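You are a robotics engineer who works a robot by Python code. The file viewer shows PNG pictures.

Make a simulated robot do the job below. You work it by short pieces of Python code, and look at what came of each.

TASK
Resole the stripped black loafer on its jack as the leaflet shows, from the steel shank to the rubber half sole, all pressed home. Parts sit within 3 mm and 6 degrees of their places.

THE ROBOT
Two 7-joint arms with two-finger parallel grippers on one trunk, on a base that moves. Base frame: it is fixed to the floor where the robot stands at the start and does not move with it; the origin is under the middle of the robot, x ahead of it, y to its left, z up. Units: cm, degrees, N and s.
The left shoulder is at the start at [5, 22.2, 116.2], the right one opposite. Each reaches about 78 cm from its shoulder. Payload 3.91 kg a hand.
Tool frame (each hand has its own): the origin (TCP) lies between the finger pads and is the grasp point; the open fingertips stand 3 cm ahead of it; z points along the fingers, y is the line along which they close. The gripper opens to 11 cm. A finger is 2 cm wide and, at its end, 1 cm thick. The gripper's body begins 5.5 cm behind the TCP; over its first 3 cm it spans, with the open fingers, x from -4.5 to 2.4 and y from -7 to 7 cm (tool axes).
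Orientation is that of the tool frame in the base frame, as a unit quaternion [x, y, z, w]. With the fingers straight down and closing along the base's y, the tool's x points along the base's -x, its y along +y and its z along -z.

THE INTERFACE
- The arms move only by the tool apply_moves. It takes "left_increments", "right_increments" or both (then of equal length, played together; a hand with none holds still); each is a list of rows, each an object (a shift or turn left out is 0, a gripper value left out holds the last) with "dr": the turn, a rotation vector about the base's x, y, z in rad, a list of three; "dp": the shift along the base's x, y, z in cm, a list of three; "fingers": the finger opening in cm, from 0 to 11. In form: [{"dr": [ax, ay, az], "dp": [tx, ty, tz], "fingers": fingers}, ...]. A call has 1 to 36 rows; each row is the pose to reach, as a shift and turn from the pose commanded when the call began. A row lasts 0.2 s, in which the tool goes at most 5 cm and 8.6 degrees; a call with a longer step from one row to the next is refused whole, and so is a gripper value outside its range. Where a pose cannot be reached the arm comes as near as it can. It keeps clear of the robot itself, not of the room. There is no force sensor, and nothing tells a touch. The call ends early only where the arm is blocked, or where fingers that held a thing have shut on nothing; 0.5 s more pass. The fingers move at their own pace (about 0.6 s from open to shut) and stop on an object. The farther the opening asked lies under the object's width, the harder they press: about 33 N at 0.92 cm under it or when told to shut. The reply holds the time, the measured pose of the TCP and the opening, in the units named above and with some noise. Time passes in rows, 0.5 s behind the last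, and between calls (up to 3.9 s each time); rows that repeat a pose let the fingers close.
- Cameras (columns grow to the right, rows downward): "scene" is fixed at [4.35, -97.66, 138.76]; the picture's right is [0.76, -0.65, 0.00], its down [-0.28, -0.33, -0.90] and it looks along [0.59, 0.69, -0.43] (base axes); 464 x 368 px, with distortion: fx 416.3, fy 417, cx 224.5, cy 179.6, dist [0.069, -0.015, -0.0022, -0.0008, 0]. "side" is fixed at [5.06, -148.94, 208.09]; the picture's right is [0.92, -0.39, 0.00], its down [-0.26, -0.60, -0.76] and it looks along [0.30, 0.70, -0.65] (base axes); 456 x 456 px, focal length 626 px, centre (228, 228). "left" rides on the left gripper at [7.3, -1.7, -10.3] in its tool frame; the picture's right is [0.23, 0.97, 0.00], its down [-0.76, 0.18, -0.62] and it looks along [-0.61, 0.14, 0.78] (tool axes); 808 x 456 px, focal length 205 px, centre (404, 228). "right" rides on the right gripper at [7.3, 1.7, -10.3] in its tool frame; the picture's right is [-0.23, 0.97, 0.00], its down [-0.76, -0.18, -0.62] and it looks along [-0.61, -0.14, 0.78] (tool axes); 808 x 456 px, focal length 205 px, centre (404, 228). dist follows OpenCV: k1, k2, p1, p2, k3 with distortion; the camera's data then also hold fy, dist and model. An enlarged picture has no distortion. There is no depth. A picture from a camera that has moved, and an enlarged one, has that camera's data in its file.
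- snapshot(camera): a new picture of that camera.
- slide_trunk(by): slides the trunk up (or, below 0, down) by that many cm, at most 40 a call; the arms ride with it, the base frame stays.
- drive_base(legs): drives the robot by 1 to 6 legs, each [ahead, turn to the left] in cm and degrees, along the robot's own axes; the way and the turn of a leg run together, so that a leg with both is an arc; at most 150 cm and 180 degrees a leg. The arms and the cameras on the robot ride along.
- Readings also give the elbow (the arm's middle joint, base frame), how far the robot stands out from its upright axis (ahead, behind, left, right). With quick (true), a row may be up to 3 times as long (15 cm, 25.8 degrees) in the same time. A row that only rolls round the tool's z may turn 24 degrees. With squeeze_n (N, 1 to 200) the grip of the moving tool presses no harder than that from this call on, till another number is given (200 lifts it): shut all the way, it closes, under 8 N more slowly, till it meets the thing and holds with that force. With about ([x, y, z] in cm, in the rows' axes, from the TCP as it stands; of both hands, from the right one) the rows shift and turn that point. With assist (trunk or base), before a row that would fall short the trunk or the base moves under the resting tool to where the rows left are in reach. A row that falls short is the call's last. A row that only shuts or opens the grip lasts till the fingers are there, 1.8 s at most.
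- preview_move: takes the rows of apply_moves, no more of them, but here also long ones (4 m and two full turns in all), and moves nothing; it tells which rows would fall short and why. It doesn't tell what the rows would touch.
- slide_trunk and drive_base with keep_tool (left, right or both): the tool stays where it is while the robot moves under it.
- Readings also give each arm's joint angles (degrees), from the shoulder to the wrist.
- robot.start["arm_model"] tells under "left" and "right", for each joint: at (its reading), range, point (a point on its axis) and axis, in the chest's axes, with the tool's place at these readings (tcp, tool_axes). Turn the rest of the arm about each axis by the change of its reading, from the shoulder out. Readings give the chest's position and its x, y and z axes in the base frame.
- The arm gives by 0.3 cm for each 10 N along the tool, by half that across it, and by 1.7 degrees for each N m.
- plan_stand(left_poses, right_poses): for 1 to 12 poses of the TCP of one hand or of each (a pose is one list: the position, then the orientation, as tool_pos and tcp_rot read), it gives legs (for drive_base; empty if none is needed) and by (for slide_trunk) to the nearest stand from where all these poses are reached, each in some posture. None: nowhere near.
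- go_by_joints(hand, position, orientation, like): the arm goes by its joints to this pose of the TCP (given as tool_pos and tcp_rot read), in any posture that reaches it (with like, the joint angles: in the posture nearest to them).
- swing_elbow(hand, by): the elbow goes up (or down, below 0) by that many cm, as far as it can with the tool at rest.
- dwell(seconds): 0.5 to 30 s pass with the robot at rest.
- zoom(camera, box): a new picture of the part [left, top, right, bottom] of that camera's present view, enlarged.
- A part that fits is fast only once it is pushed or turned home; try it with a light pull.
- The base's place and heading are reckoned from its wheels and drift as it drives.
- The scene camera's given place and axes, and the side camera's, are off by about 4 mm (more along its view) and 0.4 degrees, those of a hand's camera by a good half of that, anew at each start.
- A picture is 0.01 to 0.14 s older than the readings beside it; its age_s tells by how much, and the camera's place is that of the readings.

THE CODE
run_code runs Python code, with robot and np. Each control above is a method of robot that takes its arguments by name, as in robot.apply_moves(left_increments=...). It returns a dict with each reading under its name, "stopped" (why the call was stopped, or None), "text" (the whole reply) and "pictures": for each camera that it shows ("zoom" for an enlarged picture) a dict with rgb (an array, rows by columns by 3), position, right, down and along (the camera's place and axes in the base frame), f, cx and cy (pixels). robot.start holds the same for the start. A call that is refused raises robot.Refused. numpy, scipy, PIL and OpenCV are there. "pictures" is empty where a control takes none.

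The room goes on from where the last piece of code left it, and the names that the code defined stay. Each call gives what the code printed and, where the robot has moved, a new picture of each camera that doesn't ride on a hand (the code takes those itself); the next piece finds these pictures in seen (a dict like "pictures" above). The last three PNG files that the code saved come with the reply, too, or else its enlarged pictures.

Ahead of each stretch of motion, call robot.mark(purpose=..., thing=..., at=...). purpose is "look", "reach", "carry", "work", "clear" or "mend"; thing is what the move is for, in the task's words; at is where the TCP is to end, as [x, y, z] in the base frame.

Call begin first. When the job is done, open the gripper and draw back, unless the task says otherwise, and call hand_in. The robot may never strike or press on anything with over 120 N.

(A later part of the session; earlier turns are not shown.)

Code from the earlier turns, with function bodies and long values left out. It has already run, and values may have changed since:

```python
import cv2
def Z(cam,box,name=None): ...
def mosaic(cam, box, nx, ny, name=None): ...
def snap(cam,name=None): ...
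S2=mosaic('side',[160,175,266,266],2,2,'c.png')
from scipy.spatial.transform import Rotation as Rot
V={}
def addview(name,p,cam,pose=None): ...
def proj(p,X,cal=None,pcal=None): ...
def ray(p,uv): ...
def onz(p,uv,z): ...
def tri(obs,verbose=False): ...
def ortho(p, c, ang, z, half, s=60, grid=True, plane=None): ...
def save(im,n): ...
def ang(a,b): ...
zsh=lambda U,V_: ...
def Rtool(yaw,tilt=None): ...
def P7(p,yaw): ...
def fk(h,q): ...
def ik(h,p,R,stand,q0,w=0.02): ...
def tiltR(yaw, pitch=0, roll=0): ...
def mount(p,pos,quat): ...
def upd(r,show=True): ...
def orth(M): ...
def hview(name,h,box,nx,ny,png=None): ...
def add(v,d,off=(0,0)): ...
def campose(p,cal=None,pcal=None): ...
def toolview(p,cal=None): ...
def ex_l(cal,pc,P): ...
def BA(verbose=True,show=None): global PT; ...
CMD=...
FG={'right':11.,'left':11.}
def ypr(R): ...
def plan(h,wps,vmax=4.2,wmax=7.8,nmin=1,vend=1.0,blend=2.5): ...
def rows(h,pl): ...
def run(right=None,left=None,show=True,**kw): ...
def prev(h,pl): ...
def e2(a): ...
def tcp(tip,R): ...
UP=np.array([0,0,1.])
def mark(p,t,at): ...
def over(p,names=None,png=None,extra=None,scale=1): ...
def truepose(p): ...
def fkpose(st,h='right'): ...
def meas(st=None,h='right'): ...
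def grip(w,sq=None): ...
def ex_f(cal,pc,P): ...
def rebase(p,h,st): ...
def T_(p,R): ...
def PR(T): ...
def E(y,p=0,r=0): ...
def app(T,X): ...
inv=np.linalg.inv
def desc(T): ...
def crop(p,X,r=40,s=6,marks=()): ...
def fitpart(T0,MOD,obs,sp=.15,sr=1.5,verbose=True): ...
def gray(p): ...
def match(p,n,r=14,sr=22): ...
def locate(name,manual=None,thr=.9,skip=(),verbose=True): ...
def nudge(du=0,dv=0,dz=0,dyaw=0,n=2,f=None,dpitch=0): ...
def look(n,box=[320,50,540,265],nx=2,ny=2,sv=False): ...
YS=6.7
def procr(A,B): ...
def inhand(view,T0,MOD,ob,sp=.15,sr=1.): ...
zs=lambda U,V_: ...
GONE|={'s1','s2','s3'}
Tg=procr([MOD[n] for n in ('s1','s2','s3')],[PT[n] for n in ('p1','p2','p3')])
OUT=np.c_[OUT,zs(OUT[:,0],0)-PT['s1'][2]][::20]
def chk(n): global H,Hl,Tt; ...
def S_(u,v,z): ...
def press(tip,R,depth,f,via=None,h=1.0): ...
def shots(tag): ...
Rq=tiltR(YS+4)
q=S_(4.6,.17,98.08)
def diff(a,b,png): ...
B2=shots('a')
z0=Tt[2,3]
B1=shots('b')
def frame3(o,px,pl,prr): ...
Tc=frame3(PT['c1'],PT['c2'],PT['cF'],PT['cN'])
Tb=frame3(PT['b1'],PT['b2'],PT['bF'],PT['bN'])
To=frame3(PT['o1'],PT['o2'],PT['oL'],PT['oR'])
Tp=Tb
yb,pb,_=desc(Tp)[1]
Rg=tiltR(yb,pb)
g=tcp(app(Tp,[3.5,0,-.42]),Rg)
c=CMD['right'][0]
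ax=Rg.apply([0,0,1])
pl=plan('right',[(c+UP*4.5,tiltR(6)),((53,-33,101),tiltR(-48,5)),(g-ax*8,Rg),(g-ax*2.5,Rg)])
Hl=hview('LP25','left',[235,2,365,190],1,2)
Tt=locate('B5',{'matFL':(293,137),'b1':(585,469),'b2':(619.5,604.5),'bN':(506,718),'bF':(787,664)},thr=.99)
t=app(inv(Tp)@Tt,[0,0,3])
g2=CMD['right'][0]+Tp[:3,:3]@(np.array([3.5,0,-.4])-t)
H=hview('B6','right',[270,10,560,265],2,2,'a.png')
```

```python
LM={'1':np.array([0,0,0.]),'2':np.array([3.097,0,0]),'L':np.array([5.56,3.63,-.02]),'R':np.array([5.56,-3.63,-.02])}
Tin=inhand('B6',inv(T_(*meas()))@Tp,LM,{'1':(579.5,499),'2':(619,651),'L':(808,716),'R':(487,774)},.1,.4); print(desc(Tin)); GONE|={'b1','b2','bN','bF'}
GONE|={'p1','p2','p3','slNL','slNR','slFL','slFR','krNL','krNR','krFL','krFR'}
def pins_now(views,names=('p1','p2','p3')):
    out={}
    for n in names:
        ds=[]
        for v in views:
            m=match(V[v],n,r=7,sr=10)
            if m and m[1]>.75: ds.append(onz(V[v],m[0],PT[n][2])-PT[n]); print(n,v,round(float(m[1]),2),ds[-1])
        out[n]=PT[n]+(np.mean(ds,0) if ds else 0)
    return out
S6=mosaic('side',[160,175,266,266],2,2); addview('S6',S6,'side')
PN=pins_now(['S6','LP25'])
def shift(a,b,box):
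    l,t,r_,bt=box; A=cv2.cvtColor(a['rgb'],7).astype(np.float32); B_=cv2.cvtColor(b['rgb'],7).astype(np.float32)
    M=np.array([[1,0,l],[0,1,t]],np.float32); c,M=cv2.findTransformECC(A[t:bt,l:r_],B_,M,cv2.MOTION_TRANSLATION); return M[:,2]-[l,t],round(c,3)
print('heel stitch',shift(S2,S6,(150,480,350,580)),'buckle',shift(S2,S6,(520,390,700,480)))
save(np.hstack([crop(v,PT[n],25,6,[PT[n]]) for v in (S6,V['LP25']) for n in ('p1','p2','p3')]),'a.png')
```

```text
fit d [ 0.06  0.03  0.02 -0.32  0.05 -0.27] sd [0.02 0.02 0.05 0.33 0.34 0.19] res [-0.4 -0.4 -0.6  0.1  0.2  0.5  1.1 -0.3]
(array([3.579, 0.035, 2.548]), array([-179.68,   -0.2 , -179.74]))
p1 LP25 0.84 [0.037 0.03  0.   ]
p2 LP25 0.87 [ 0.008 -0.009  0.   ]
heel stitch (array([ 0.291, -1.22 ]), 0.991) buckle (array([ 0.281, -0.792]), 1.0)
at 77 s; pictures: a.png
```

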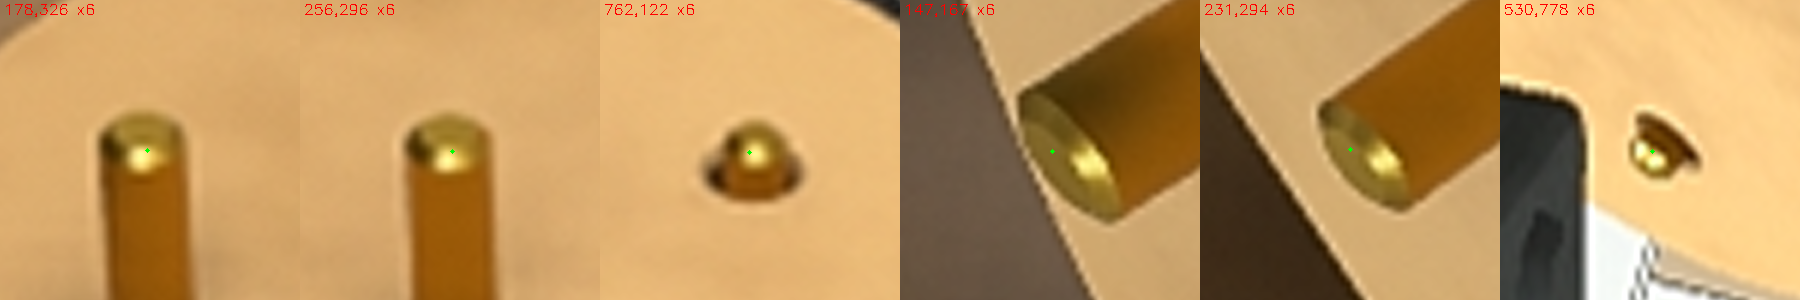

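```python
DS=np.array([.02,.03,0]); YH=ang(PT['p1'],PT['p2']); print(YH,PT['p1'],PT['p2'])
def heelT(z): return T_(np.r_[(PT['p1']+DS)[:2],z],E(YH))
ZS=95.36
Tg=heelT(ZS+.38); pg,Rg2=PR(Tg@inv(Tin)); Rg2=tiltR(ypr(Rg2)[0]); print(pg,ypr(Rg2))
mark('carry','dark brown heel lift',pg)
c=CMD['right'][0]
r=run(right=plan('right',[(c+[0,.1,5.5],Rg),((52.3,-30,102),tiltR(-38,3)),(pg+UP*6,Rg2),(pg+UP*2.5,Rg2)]))
H,Hl=look(26,[270,10,560,265],sv=True); Tt=locate('A26',thr=.87); locate('LP26',verbose=False)
print(desc(inv(Tg)@Tt@Tin))
for v in (H,Hl): print(proj(v,app(Tt@Tin,list(LM.values()))).round(1).tolist())
```

```text
8.744114016242237 [ 48.61  -16.351  96.899] [ 51.669 -15.881  96.896]
[ 52.16  -15.782  98.3  ] [9.065 0.    0.   ]
right t 81.2 n 17 cmd [ 52.16  -15.782 100.8  ] [9.07 0.   0.  ] err [-0.04  -0.008 -0.24 ] ypr [ 8.95 -0.25  0.21] w 7.1 q [92.1, 20.7, -85.9, 108.9, -86.8, 93.8, -87.6] elb [55.83, -43.97, 117.31] chest [16.25, -21.83, 116.32]
A26 [ 0.002  0.124 -0.003] [-0.061  0.029 -0.04 ] {'matFL': 0.3, 'tp': 0.1, 'h4': 1.4, 'tpN': 0.1, 'tpF': 0.5, 'tbNR': 0.7, 'tbNL': 0.7, 'tbFR': 0.1, 'tbFL': 0.3, 'dbFR': 0.5, 'dk': 0.8, 'ds': 1.2, 'dw': 0.3}
  true [ 52.271 -15.764 100.674] [ 9.03 -0.27  0.17] -cmd [ 0.111  0.018 -0.127] [-0.04 -0.27  0.17]
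(array([0.116, 0.023, 2.369]), array([-0.04, -0.07,  0.43]))
[[579.1, 498.6], [618.4, 651.1], [808.2, 716.5], [488.1, 773.7]]
[[144.6, 219.1], [231.5, 345.2], [359.7, 435.5], [228.4, 426.1]]
at 81 s; pictures: scene, side, a.png, b.png
```

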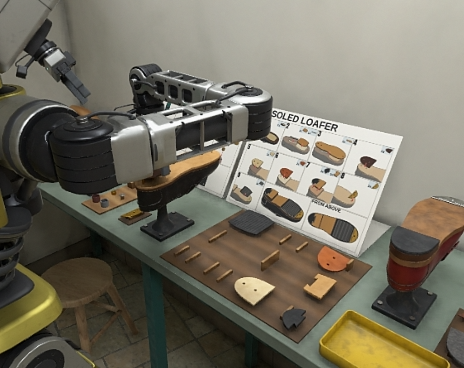

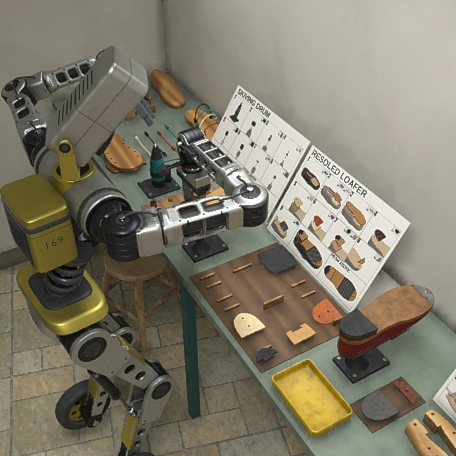

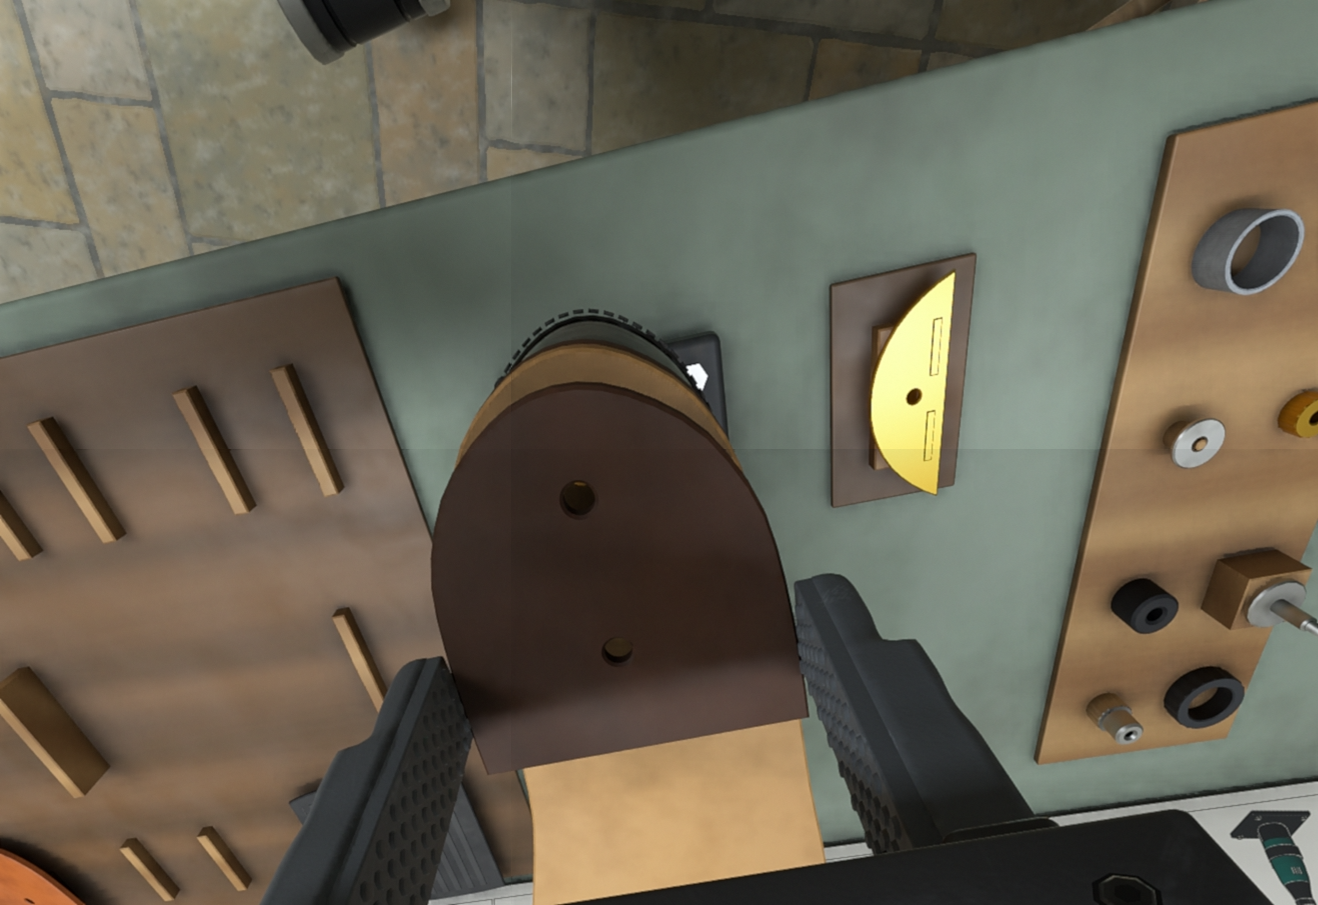

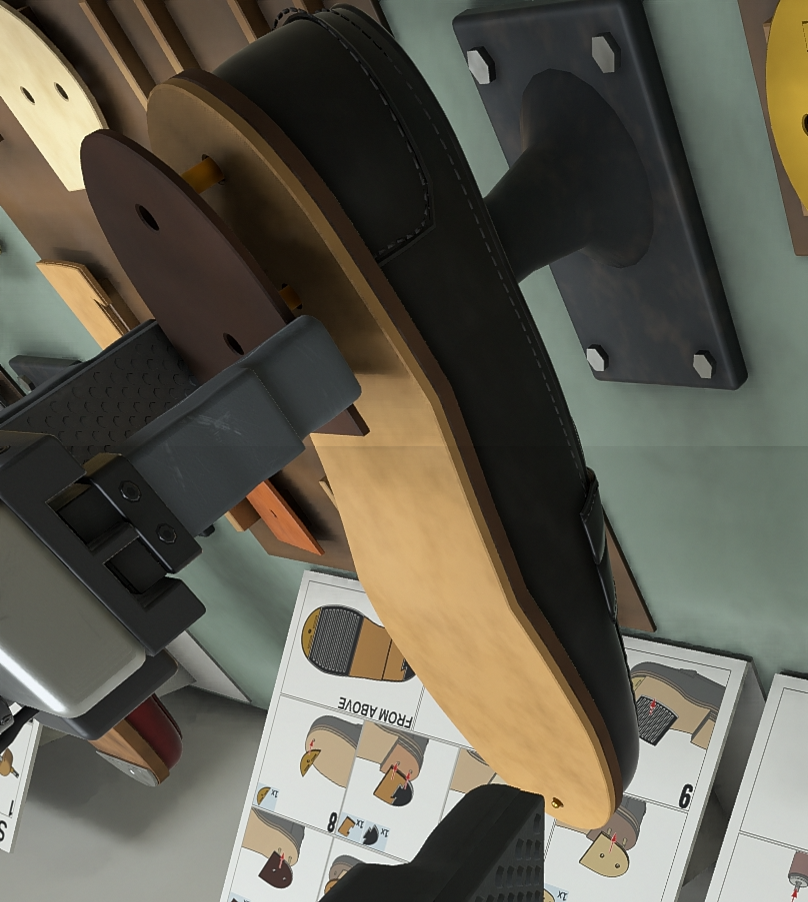

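```python
def down(du,dv,dz,dyaw=0,n=6,dpitch=0):
    c=CMD['right'][0]; d=du*e2(YS)+dv*e2(YS+90); R=E(dyaw)*Rot.from_rotvec(np.radians(dpitch)*e2(YS+90))*CMD['right'][1]
    s=(np.arange(1,n+1)/n); s=s*s*(3-2*s)*.5+s*.5
    return run(right=[(c+d+UP*dz*k,R,FG['right']) for k in s])
def heelpics(n,box=[270,10,560,265],X=None):
    global H,Hl,Tt
    H,Hl=look(n,box); Tt=locate('A%d'%n,thr=.87,verbose=False); locate('LP%d'%n,verbose=False); B=shots('c')
    X=S_(2,0,96) if X is None else X
    save(np.hstack([crop(H,X,300,1),crop(Hl,X,150,2),crop(B,X,150,2)]),'a.png'); print(desc(inv(Tg)@Tt@Tin))
r=down(-.11,-.02,-2.3)
heelpics(27)
```

```text
right t 82.9 n 6 cmd [ 52.053 -15.815  98.5  ] [9.07 0.   0.  ] err [-0.073 -0.015 -0.   ] ypr [ 8.95 -0.24  0.1 ] w 7.1 q [90.0, 20.6, -87.7, 109.4, -89.4, 92.1, -87.2] elb [55.81, -44.54, 116.21] chest [16.25, -21.85, 116.32]
  true [ 52.084 -15.732  98.569] [ 9.01 -0.25  0.11] -cmd [0.031 0.083 0.069] [-0.06 -0.25  0.11]
(array([-0.065,  0.081,  0.266]), array([-0.05, -0.04,  0.37]))
at 83 s; pictures: scene, side, a.png
```

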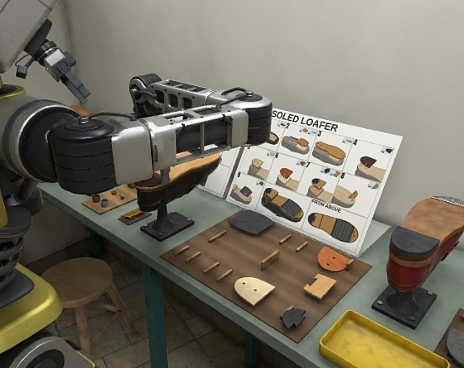

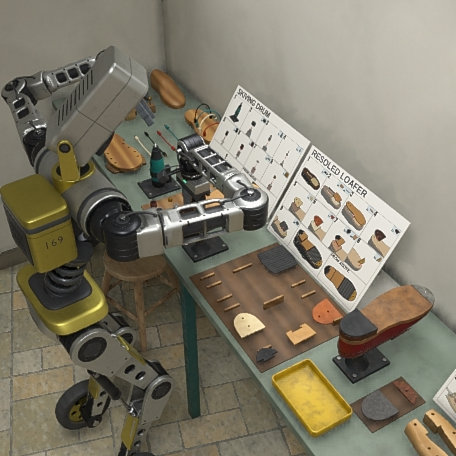

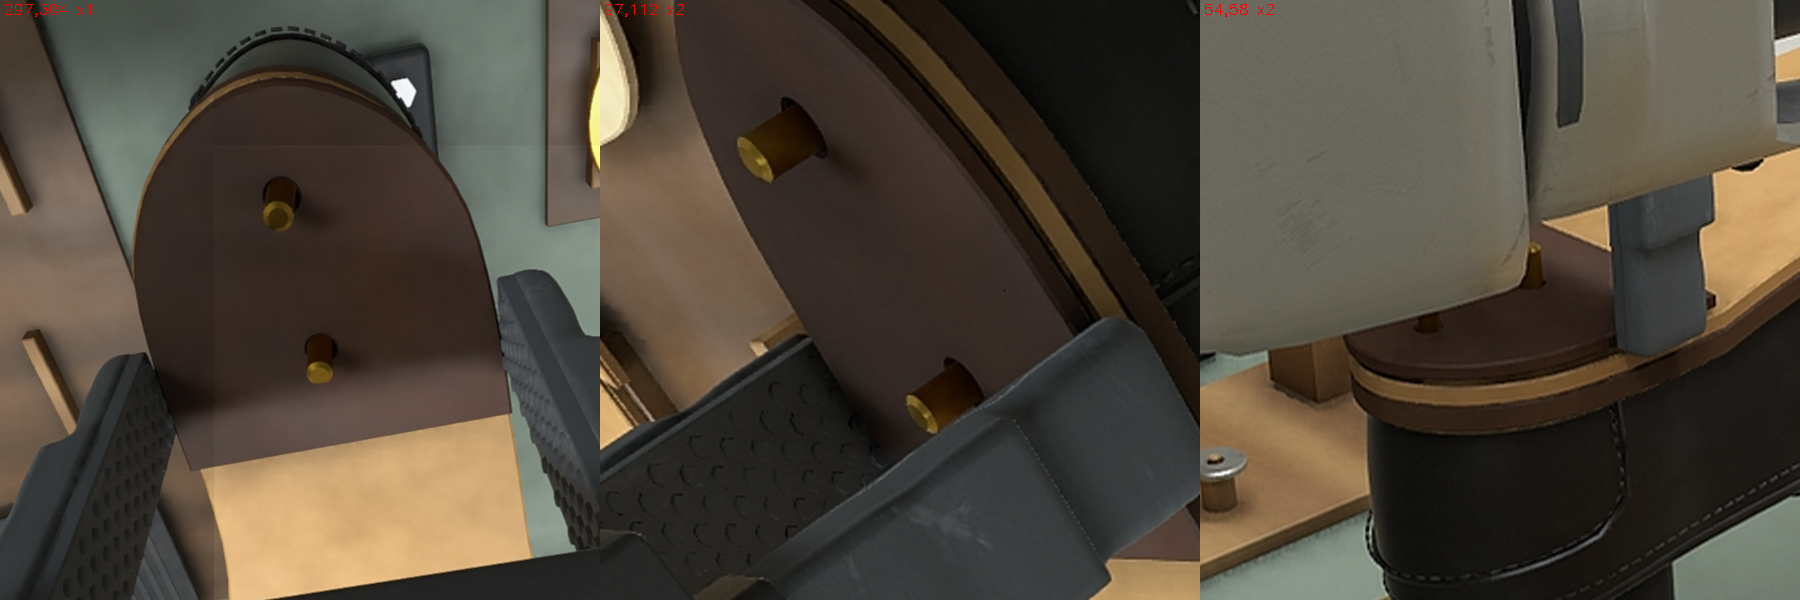

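```python
c=CMD['right'][0].copy(); Rh=CMD['right'][1]
r=run(right=[(c-UP*.2,Rh,0.),(c-UP*.2,Rh,8.0)],show=False); Ba=shots('a')
mark('work','dark brown heel lift',S_(2.2,.08,98.76))
r=run(right=[(c+UP*.5,Rh,8.),(c+UP*1.1-.6*e2(YS),Rh,8.)]+[(S_(2.2,.08,98.76+z),Rh,2.6) for z in (1.1,.9,.4,-.2,-.75,-1.15)],squeeze_n=30); Bb=shots('b')
c2=CMD['right'][0].copy(); q=np.r_[c[:2],98.45]
r=run(right=[(c2+UP*1.0,Rh,2.6),(c2+UP*1.9,Rh,2.6),(q+UP*1.3,Rh,8.),(q+UP*1.2,Rh,8.),(q+UP*.6,Rh,8.),(q,Rh,7.7)])
r=grip(0,4); r=nudge(dz=.35,n=2); Bc=shots('c')
save(np.hstack([crop(B,S_(2,0,96),100,3) for B in (Ba,Bb,Bc)]),'a.png')
```

```text
right t 85.5 n 8 cmd [ 50.76  -16.022  97.61 ] [9.07 0.   0.  ] err [0.    0.062 1.22 ] ypr [ 8.95 -0.24  0.1 ] w 2.54 q [90.0, 20.6, -87.4, 111.6, -89.2, 92.4, -84.9] elb [55.76, -44.47, 116.23] chest [16.15, -21.97, 116.44]
right t 87.0 n 6 cmd [ 52.053 -15.815  98.45 ] [9.07 0.   0.  ] err [0.047 0.075 0.02 ] ypr [ 9.29  0.01 -0.11] w 7.71 q [89.7, 20.6, -87.5, 109.3, -89.4, 92.4, -87.6] elb [55.91, -44.2, 116.12] chest [16.31, -21.84, 116.34]
grip 87.8 None 7.15 err [0.015 0.066 0.036]
right t 88.5 n 2 cmd [ 52.053 -15.815  98.8  ] [9.07 0.   0.  ] err [0.017 0.195 0.02 ] ypr [ 9.29  0.01 -0.11] w 7.14 q [90.0, 20.5, -87.2, 109.0, -89.0, 92.7, -87.7] elb [55.88, -44.39, 116.12] chest [16.31, -21.85, 116.34]
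at 89 s; pictures: scene, side, a.png
```

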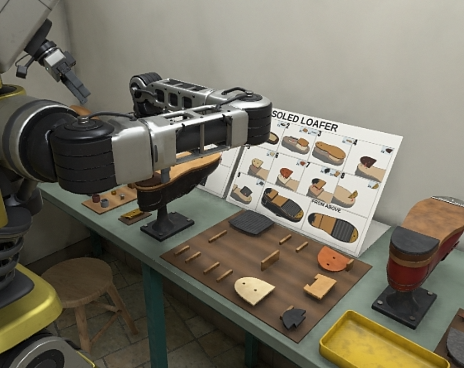

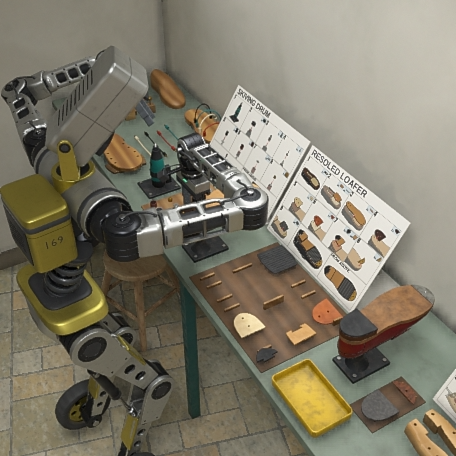

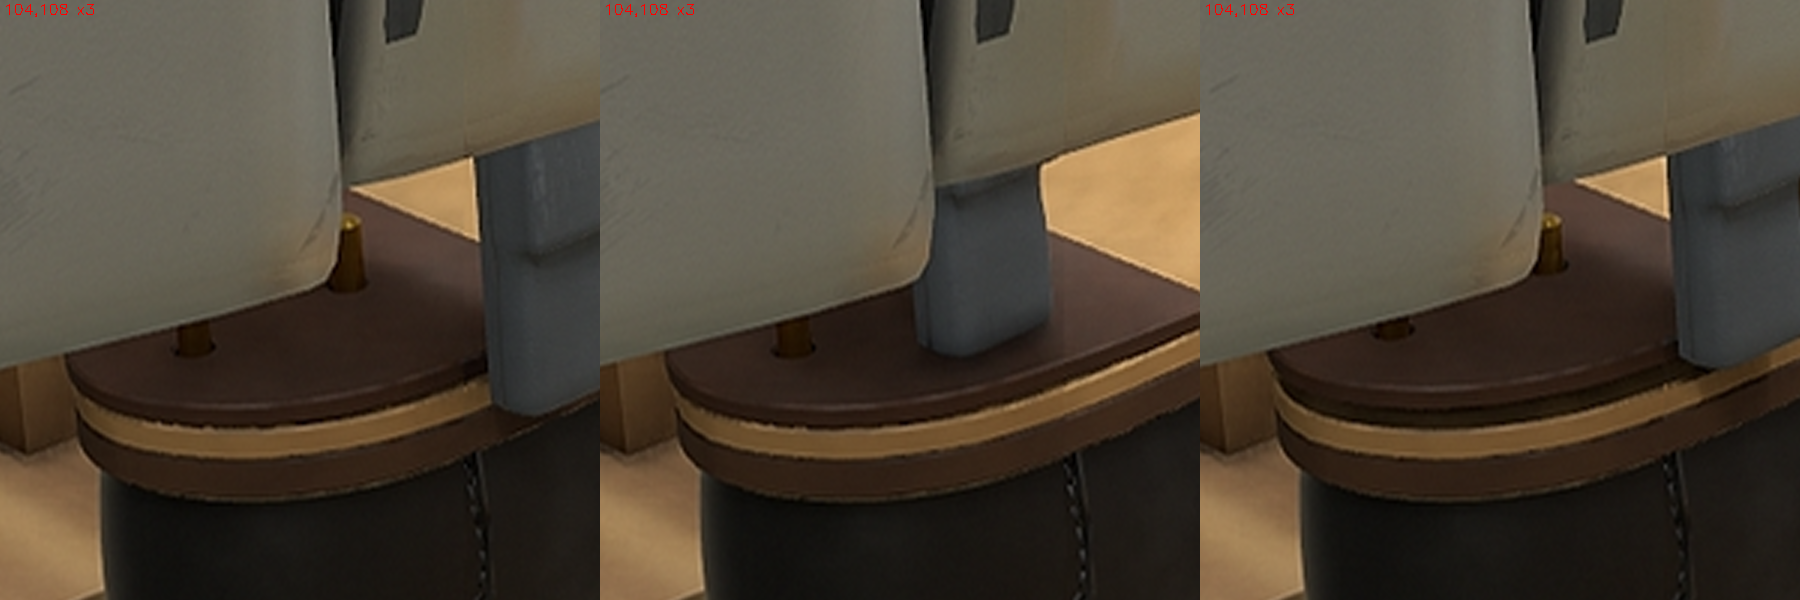

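```python
r=run(right=[(q+UP*z,Rh,0.) for z in (0,-.5,-.8,-.2)],squeeze_n=18)
mark('clear','dark brown heel lift',q+UP*4)
r=grip(8.3)
Tp=T_(PT['c1'],E(-83.19)); Rg=tiltR(-83.19); g=tcp(app(Tp,[3.6,0,-.33]),Rg)
mark('reach','cream heel lift',g)
c=CMD['right'][0]
r=run(right=plan('right',[(c+UP*4.5,tiltR(5)),((53,-35,101),tiltR(-48)),(g+UP*7.5,Rg),(g+UP*2.5,Rg)]))
H=hview('B7','right',[270,10,560,265],2,2); Tt=locate('B7',thr=.85); _=over(H,png='a.png'); print(app(inv(Tp)@Tt,[0,0,3]))
_=Z('side',[170,185,230,245],'b.png')
```

```text
right t 89.6 n 4 cmd [ 52.053 -15.815  98.25 ] [9.07 0.   0.  ] err [-0.103 -0.035  0.11 ] ypr [ 9.29 -0.23 -0.02] w 7.11 q [89.6, 20.5, -87.6, 109.2, -89.8, 92.4, -87.5] elb [56.04, -44.09, 116.26] chest [16.31, -21.86, 116.32]
grip 90.6 None 8.32 err [ 0.074  0.112 -0.035]
right t 94.4 n 17 cmd [ 53.956 -50.462  86.796] [-83.19   0.     0.  ] err [0.004 0.152 0.184] ypr [-83.19  -0.26   0.23] w 8.32 q [71.8, 87.8, -94.2, 124.6, -104.0, 72.2, -44.8] elb [35.82, -70.37, 115.13] chest [16.31, -21.85, 116.33]
B7 [-0.008 -0.004  0.002] [-0.006  0.009  0.023] {'c1': 0.3, 'c2': 0.5, 'cN': 0.8, 'cF': 0.6, 'lD': 2.2, 'lE': 2.8, 'lF': 0.8}
  true [ 54.026 -50.347  86.952] [-83.15  -0.24   0.2 ] -cmd [0.07  0.115 0.156] [ 0.04 -0.24  0.2 ]
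[3.507 0.094 2.326]
at 94 s; pictures: scene, side, a.png, b.png
```

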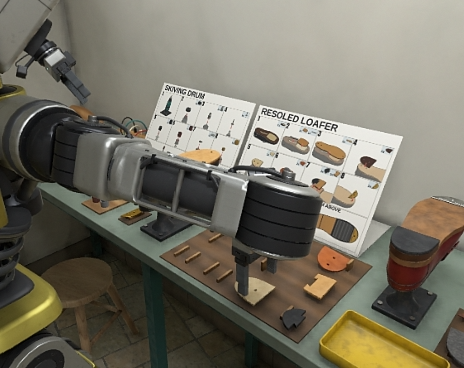

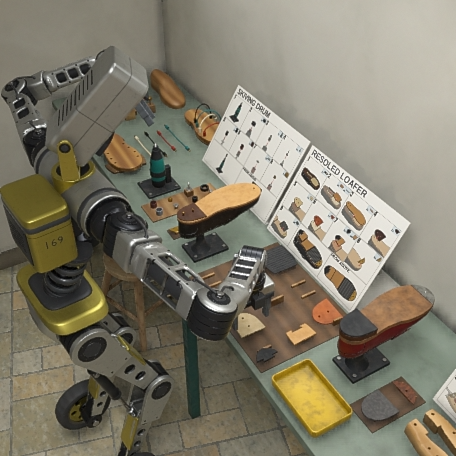

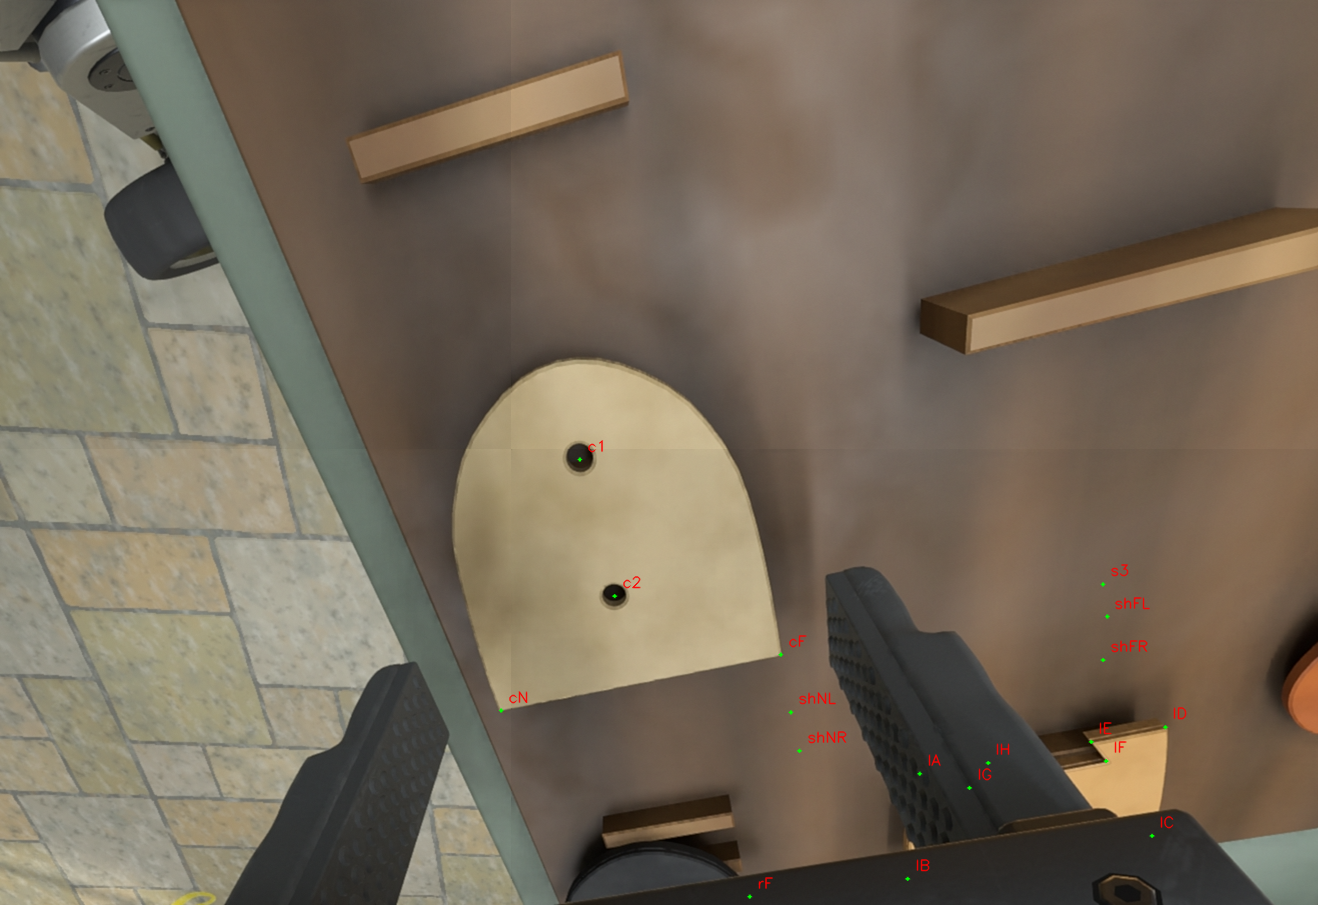

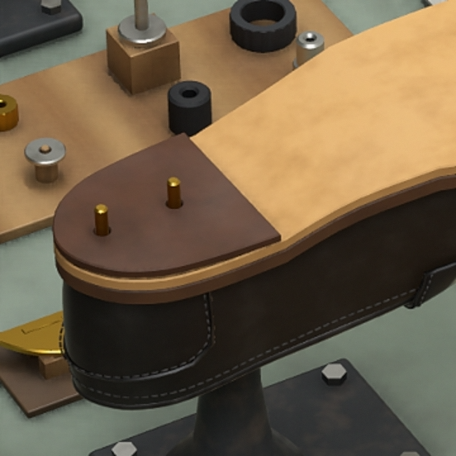

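```python
r=run(right=plan('right',[(g+[-.04,-.03,-.02],Rg)],nmin=4,vend=.6))
r=grip(0,25)
H=hview('B8','right',[270,10,560,265],2,2,'a.png'); print(app(inv(Tp)@T_(*meas()),[0,0,3]))
S6=mosaic('side',[160,175,266,266],2,2); addview('S6',S6,'side')
print('heel stitch',shift(S2,S6,(150,480,350,580)),'buckle',shift(S2,S6,(520,390,700,480)))
```

```text
right t 95.5 n 4 cmd [ 53.916 -50.492  84.276] [-83.19   0.     0.  ] err [ 0.134 -0.058  0.064] ypr [-83.03  -0.26   0.23] w 8.32 q [68.7, 86.1, -96.2, 122.5, -107.1, 68.0, -44.0] elb [36.26, -70.35, 114.64] chest [16.31, -21.85, 116.33]
grip 96.5 None 7.0 err [-0.019  0.114  0.079]
[ 3.521 -0.038 -0.271]
heel stitch (array([-0.37 , -0.976]), 0.991) buckle (array([-0.332, -0.605]), 1.0)
at 97 s; pictures: scene, side, a.png
```

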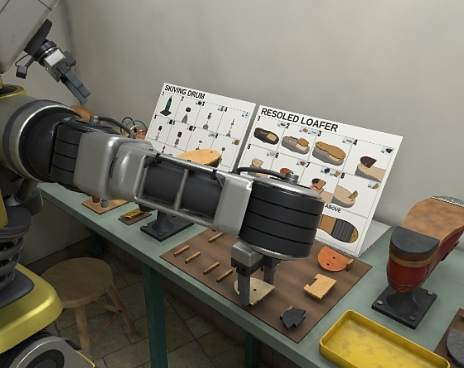

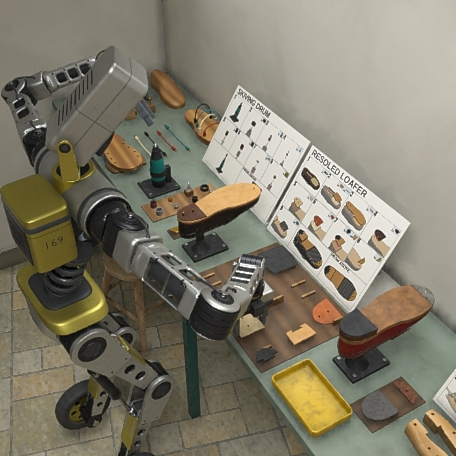

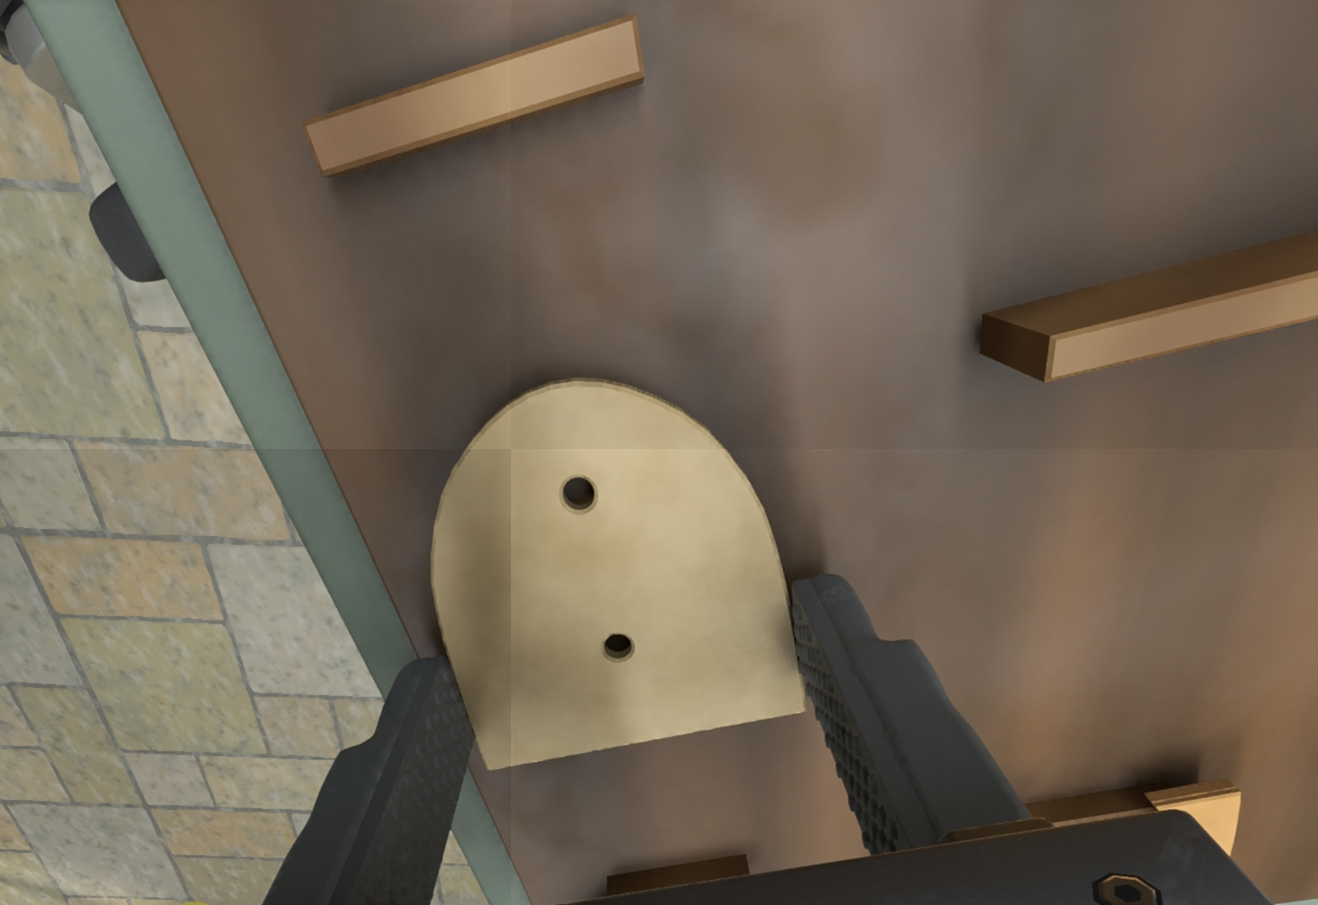

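```python
LM['L']=np.array([5.546,3.62,-.02]); LM['R']=np.array([5.546,-3.62,-.02])
Tin=inhand('B8',inv(T_(*meas()))@Tp,LM,{'1':(579,494.5),'2':(618,647),'L':(805,711),'R':(488,770)},.1,.4); print(desc(Tin)); GONE|={'c1','c2','cN','cF'}
DS=np.array([.0,.03,0])
Tg=heelT(ZS+.78); pg,Rg2=PR(Tg@inv(Tin)); Rg2=tiltR(ypr(Rg2)[0]); pg=pg-[.06,.05,0]; print(pg,ypr(Rg2))
mark('carry','cream heel lift',pg)
c=CMD['right'][0]
r=run(right=plan('right',[(c+[0,0,5.5],Rg),((52.6,-33,102),tiltR(-38)),(pg+UP*5.6,Rg2),(pg+UP*1.9,Rg2)]))
heelpics(28)
for v in (H,Hl): print(proj(v,app(Tt@Tin,list(LM.values()))).round(1).tolist())
W_=list(app(Tt@Tin,list(LM.values()))); save(np.hstack([crop(H,W_[1],250,2,W_),crop(Hl,W_[1],166,3,W_)[:,:900].repeat(1,0).copy().tolist() and cv2.resize(crop(Hl,W_[1],166,3,W_),(1000,1000))[:,:950]]),'b.png')
```

```text
fit d [-0.08 -0.02  0.01 -0.12 -0.12 -0.2 ] sd [0.02 0.02 0.05 0.3  0.35 0.18] res [-0.1  0.4 -0.2 -0.1  0.3 -0.   0.1 -0.3]
(array([3.595, 0.029, 2.704]), array([-179.62,   -0.09,  179.67]))
[ 52.103 -15.846  98.849] [9.122 0.    0.   ]
right t 100.4 n 17 cmd [ 52.103 -15.846 100.749] [9.12 0.   0.  ] err [-0.093  0.006 -0.049] ypr [ 9.18 -0.45 -0.15] w 7.0 q [91.8, 20.5, -85.4, 109.3, -87.1, 94.4, -87.1] elb [55.91, -44.26, 117.31] chest [16.31, -21.85, 116.36]
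  true [ 52.039 -15.789 100.726] [ 9.17 -0.46 -0.1 ] -cmd [-0.064  0.057 -0.024] [ 0.05 -0.46 -0.1 ]
(array([-0.104,  0.003,  1.853]), array([ 0.05, -0.37, -0.42]))
[[578.9, 494.9], [617.8, 646.9], [805.3, 711.0], [488.1, 769.7]]
[[140.0, 205.6], [227.5, 333.9], [357.0, 423.4], [223.4, 417.4]]
at 100 s; pictures: scene, side, a.png, b.png
```

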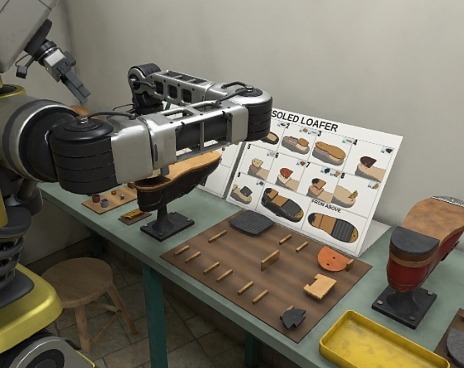

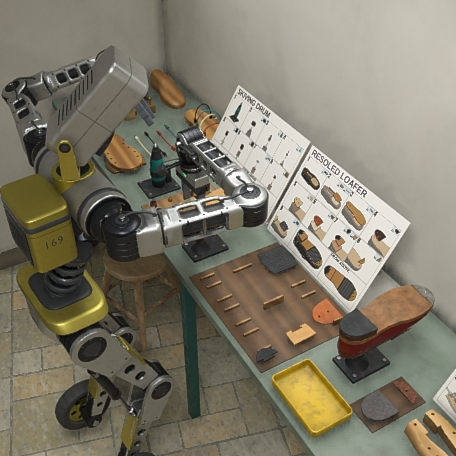

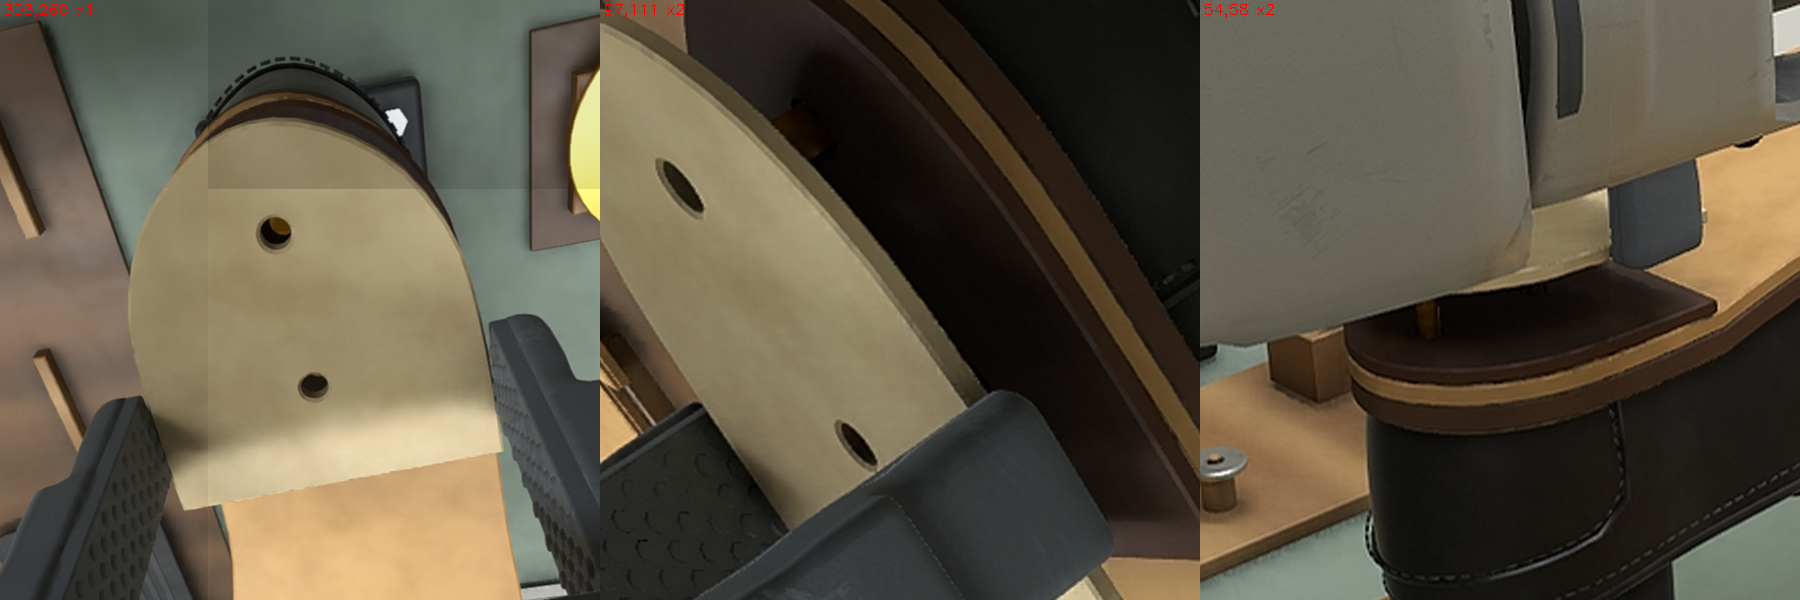

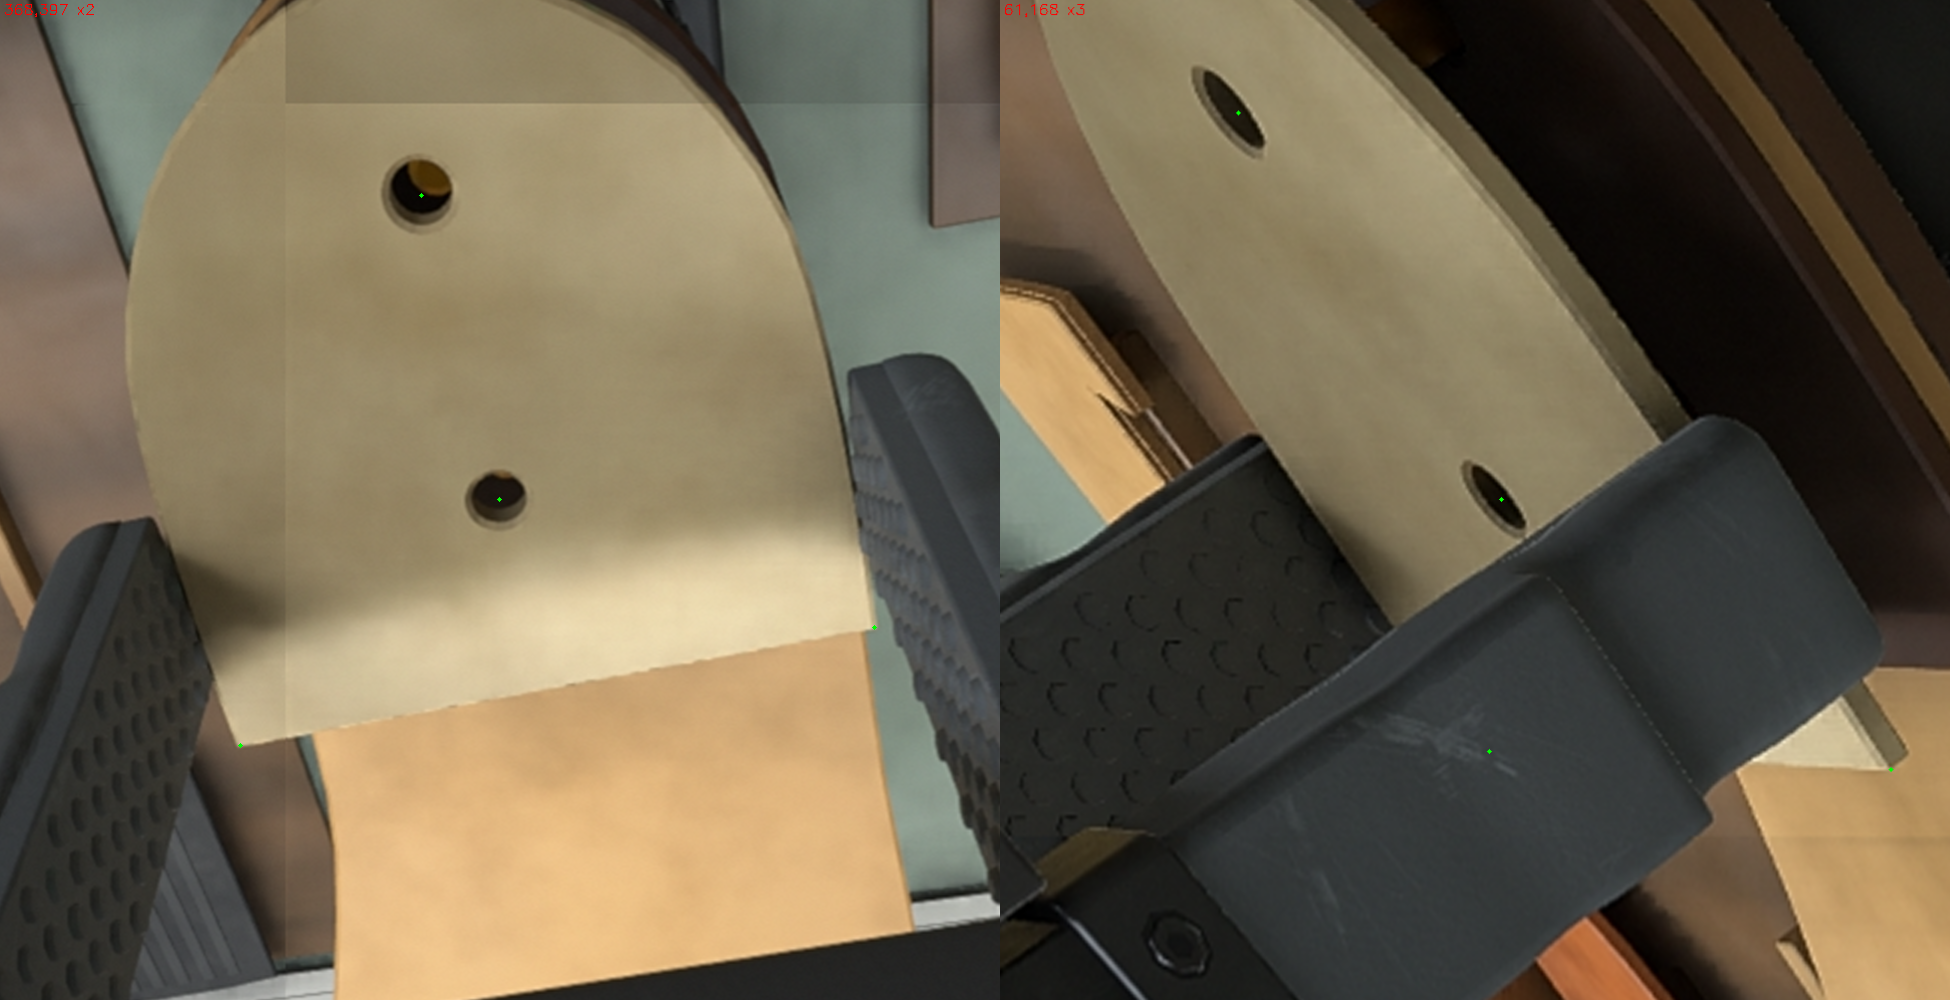

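```python
r=down(.07,0,-1.85,n=5)
heelpics(29)
```

```text
right t 101.7 n 5 cmd [ 52.172 -15.838  98.899] [9.12 0.   0.  ] err [-0.072 -0.022  0.121] ypr [ 9.06 -0.45 -0.15] w 7.0 q [90.0, 20.4, -87.0, 109.2, -89.4, 92.9, -87.3] elb [55.89, -44.4, 116.23] chest [16.31, -21.85, 116.36]
  true [ 52.159 -15.692  98.93 ] [ 9.11 -0.45 -0.08] -cmd [-0.013  0.146  0.031] [-0.01 -0.45 -0.08]
(array([0.029, 0.085, 0.059]), array([-0.01, -0.35, -0.41]))
at 102 s; pictures: scene, side, a.png
```

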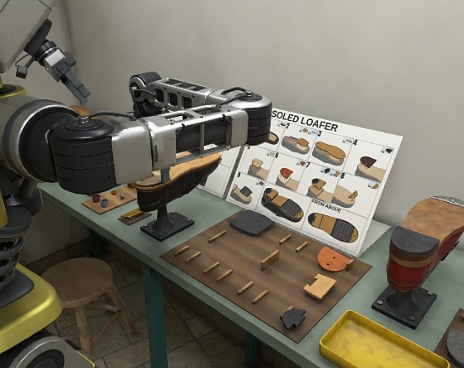

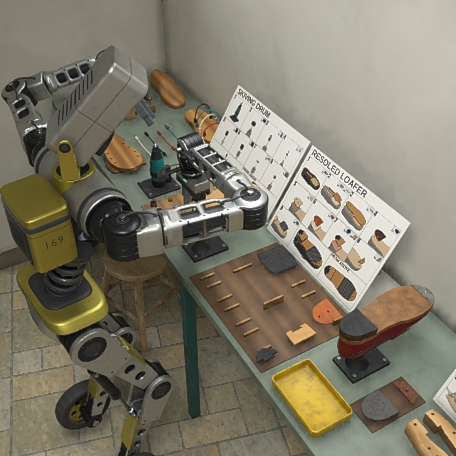

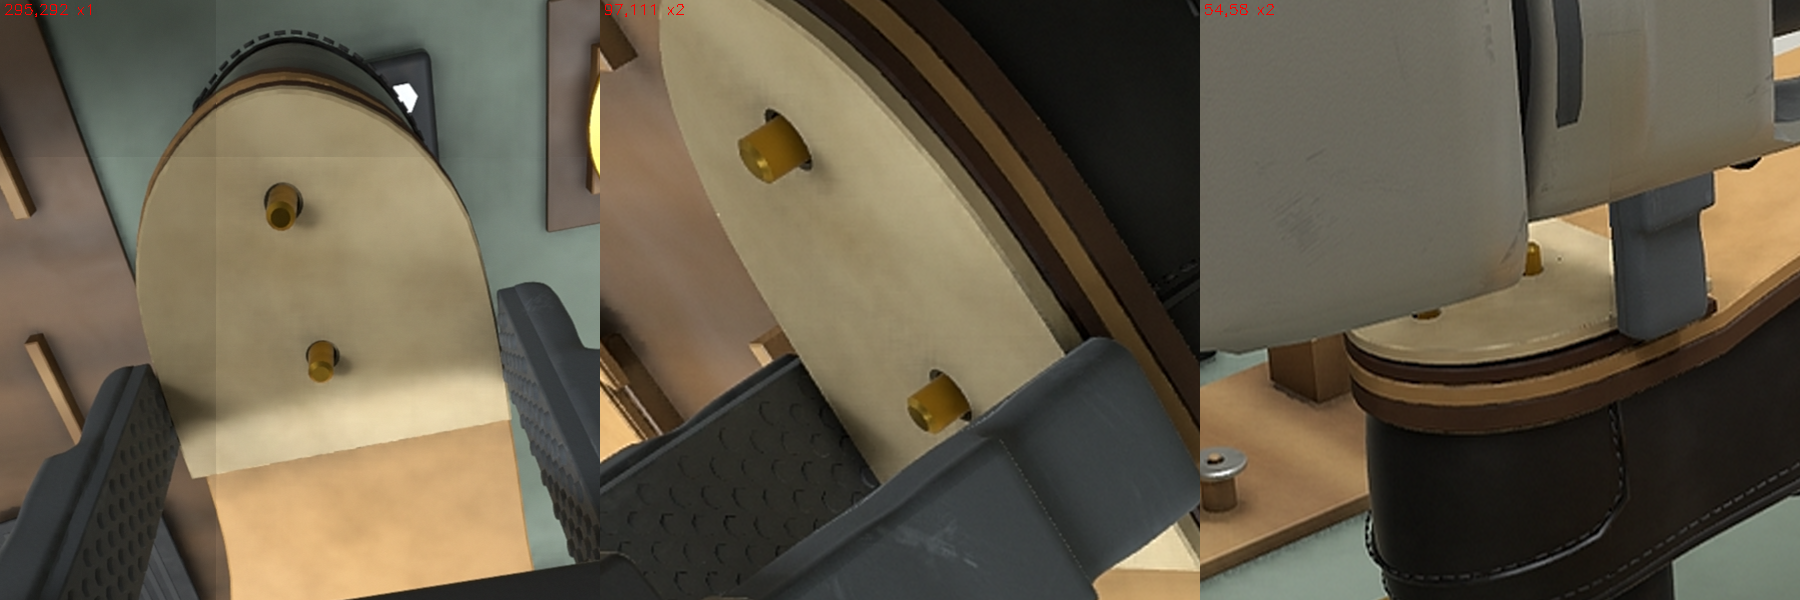

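```python
c=CMD['right'][0].copy(); Rh=CMD['right'][1]
r=grip(8.0)
mark('work','cream heel lift',S_(2.2,.08,99.16))
r=run(right=[(c+UP*.5,Rh,8.),(c+UP*1.1-.6*e2(YS),Rh,8.)]+[(S_(2.2,.08,99.16+z),Rh,2.6) for z in (1.0,.85,.4,-.2,-.75,-1.15)]); Bb=shots('b')
Tp=To; Rg=Rot.from_matrix(Tp[:3,:3])*tiltR(-90); g=tcp(app(Tp,[1.87,0,-.3]),Rg); ax=Rg.apply([0,0,1]); print(g,ypr(Rg))
mark('reach','orange heel lift',g)
c=CMD['right'][0]
pl=plan('right',[(c+UP*5.5,tiltR(4),2.6),((63,-36,101),tiltR(-45,3),8.5),(g-ax*7.5,Rg),(g-ax*2.6,Rg)]); prev('right',pl)
r=run(right=pl)
H=hview('B9','right',[270,10,560,265],2,2); Tt=locate('B9',thr=.85); _=over(H,png='a.png'); print(app(inv(Tp)@Tt,[0,0,3]))
_=Z('side',[170,185,230,245],'b.png')
```

```text
grip 102.3 None 8.01 err [-0.038  0.091  0.069]
right t 104.3 n 8 cmd [ 50.76  -16.022  98.01 ] [9.12 0.   0.  ] err [0.07  0.142 1.04 ] ypr [ 9.06 -0.35  0.09] w 2.83 q [89.9, 20.4, -86.6, 111.5, -89.1, 93.1, -84.9] elb [55.93, -44.22, 116.43] chest [16.13, -21.94, 116.37]
[ 74.684 -54.266  83.997] [-78.57    9.628   1.207]
18 every row is in reach
right t 108.6 n 18 cmd [ 74.716 -54.703  86.56 ] [-78.57   9.63   1.21] err [-0.136  0.053  0.08 ] ypr [-78.52   9.62   0.89] w 8.53 q [74.5, 60.2, -87.4, 61.8, -81.9, 75.6, -89.1] elb [47.15, -63.04, 112.22] chest [16.27, -21.71, 116.24]
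B9 [-0.014  0.12   0.081] [-0.032 -0.018  0.01 ] {'matBR': 0.5, 'o1': 1.3, 'o2': 0.7, 'oL': 1.5, 'oR': 1.5, 'lA': 2.9, 'lB': 0.8, 'lD': 2.5, 'lF': 1.5, 'lG': 1.6, 'lH': 3.3}
  true [ 74.548 -54.751  86.583] [-78.53   9.56   0.87] -cmd [-0.168 -0.048  0.023] [ 0.04 -0.07 -0.33]
[ 1.678 -0.013  2.328]
at 109 s; pictures: scene, side, a.png, b.png
```

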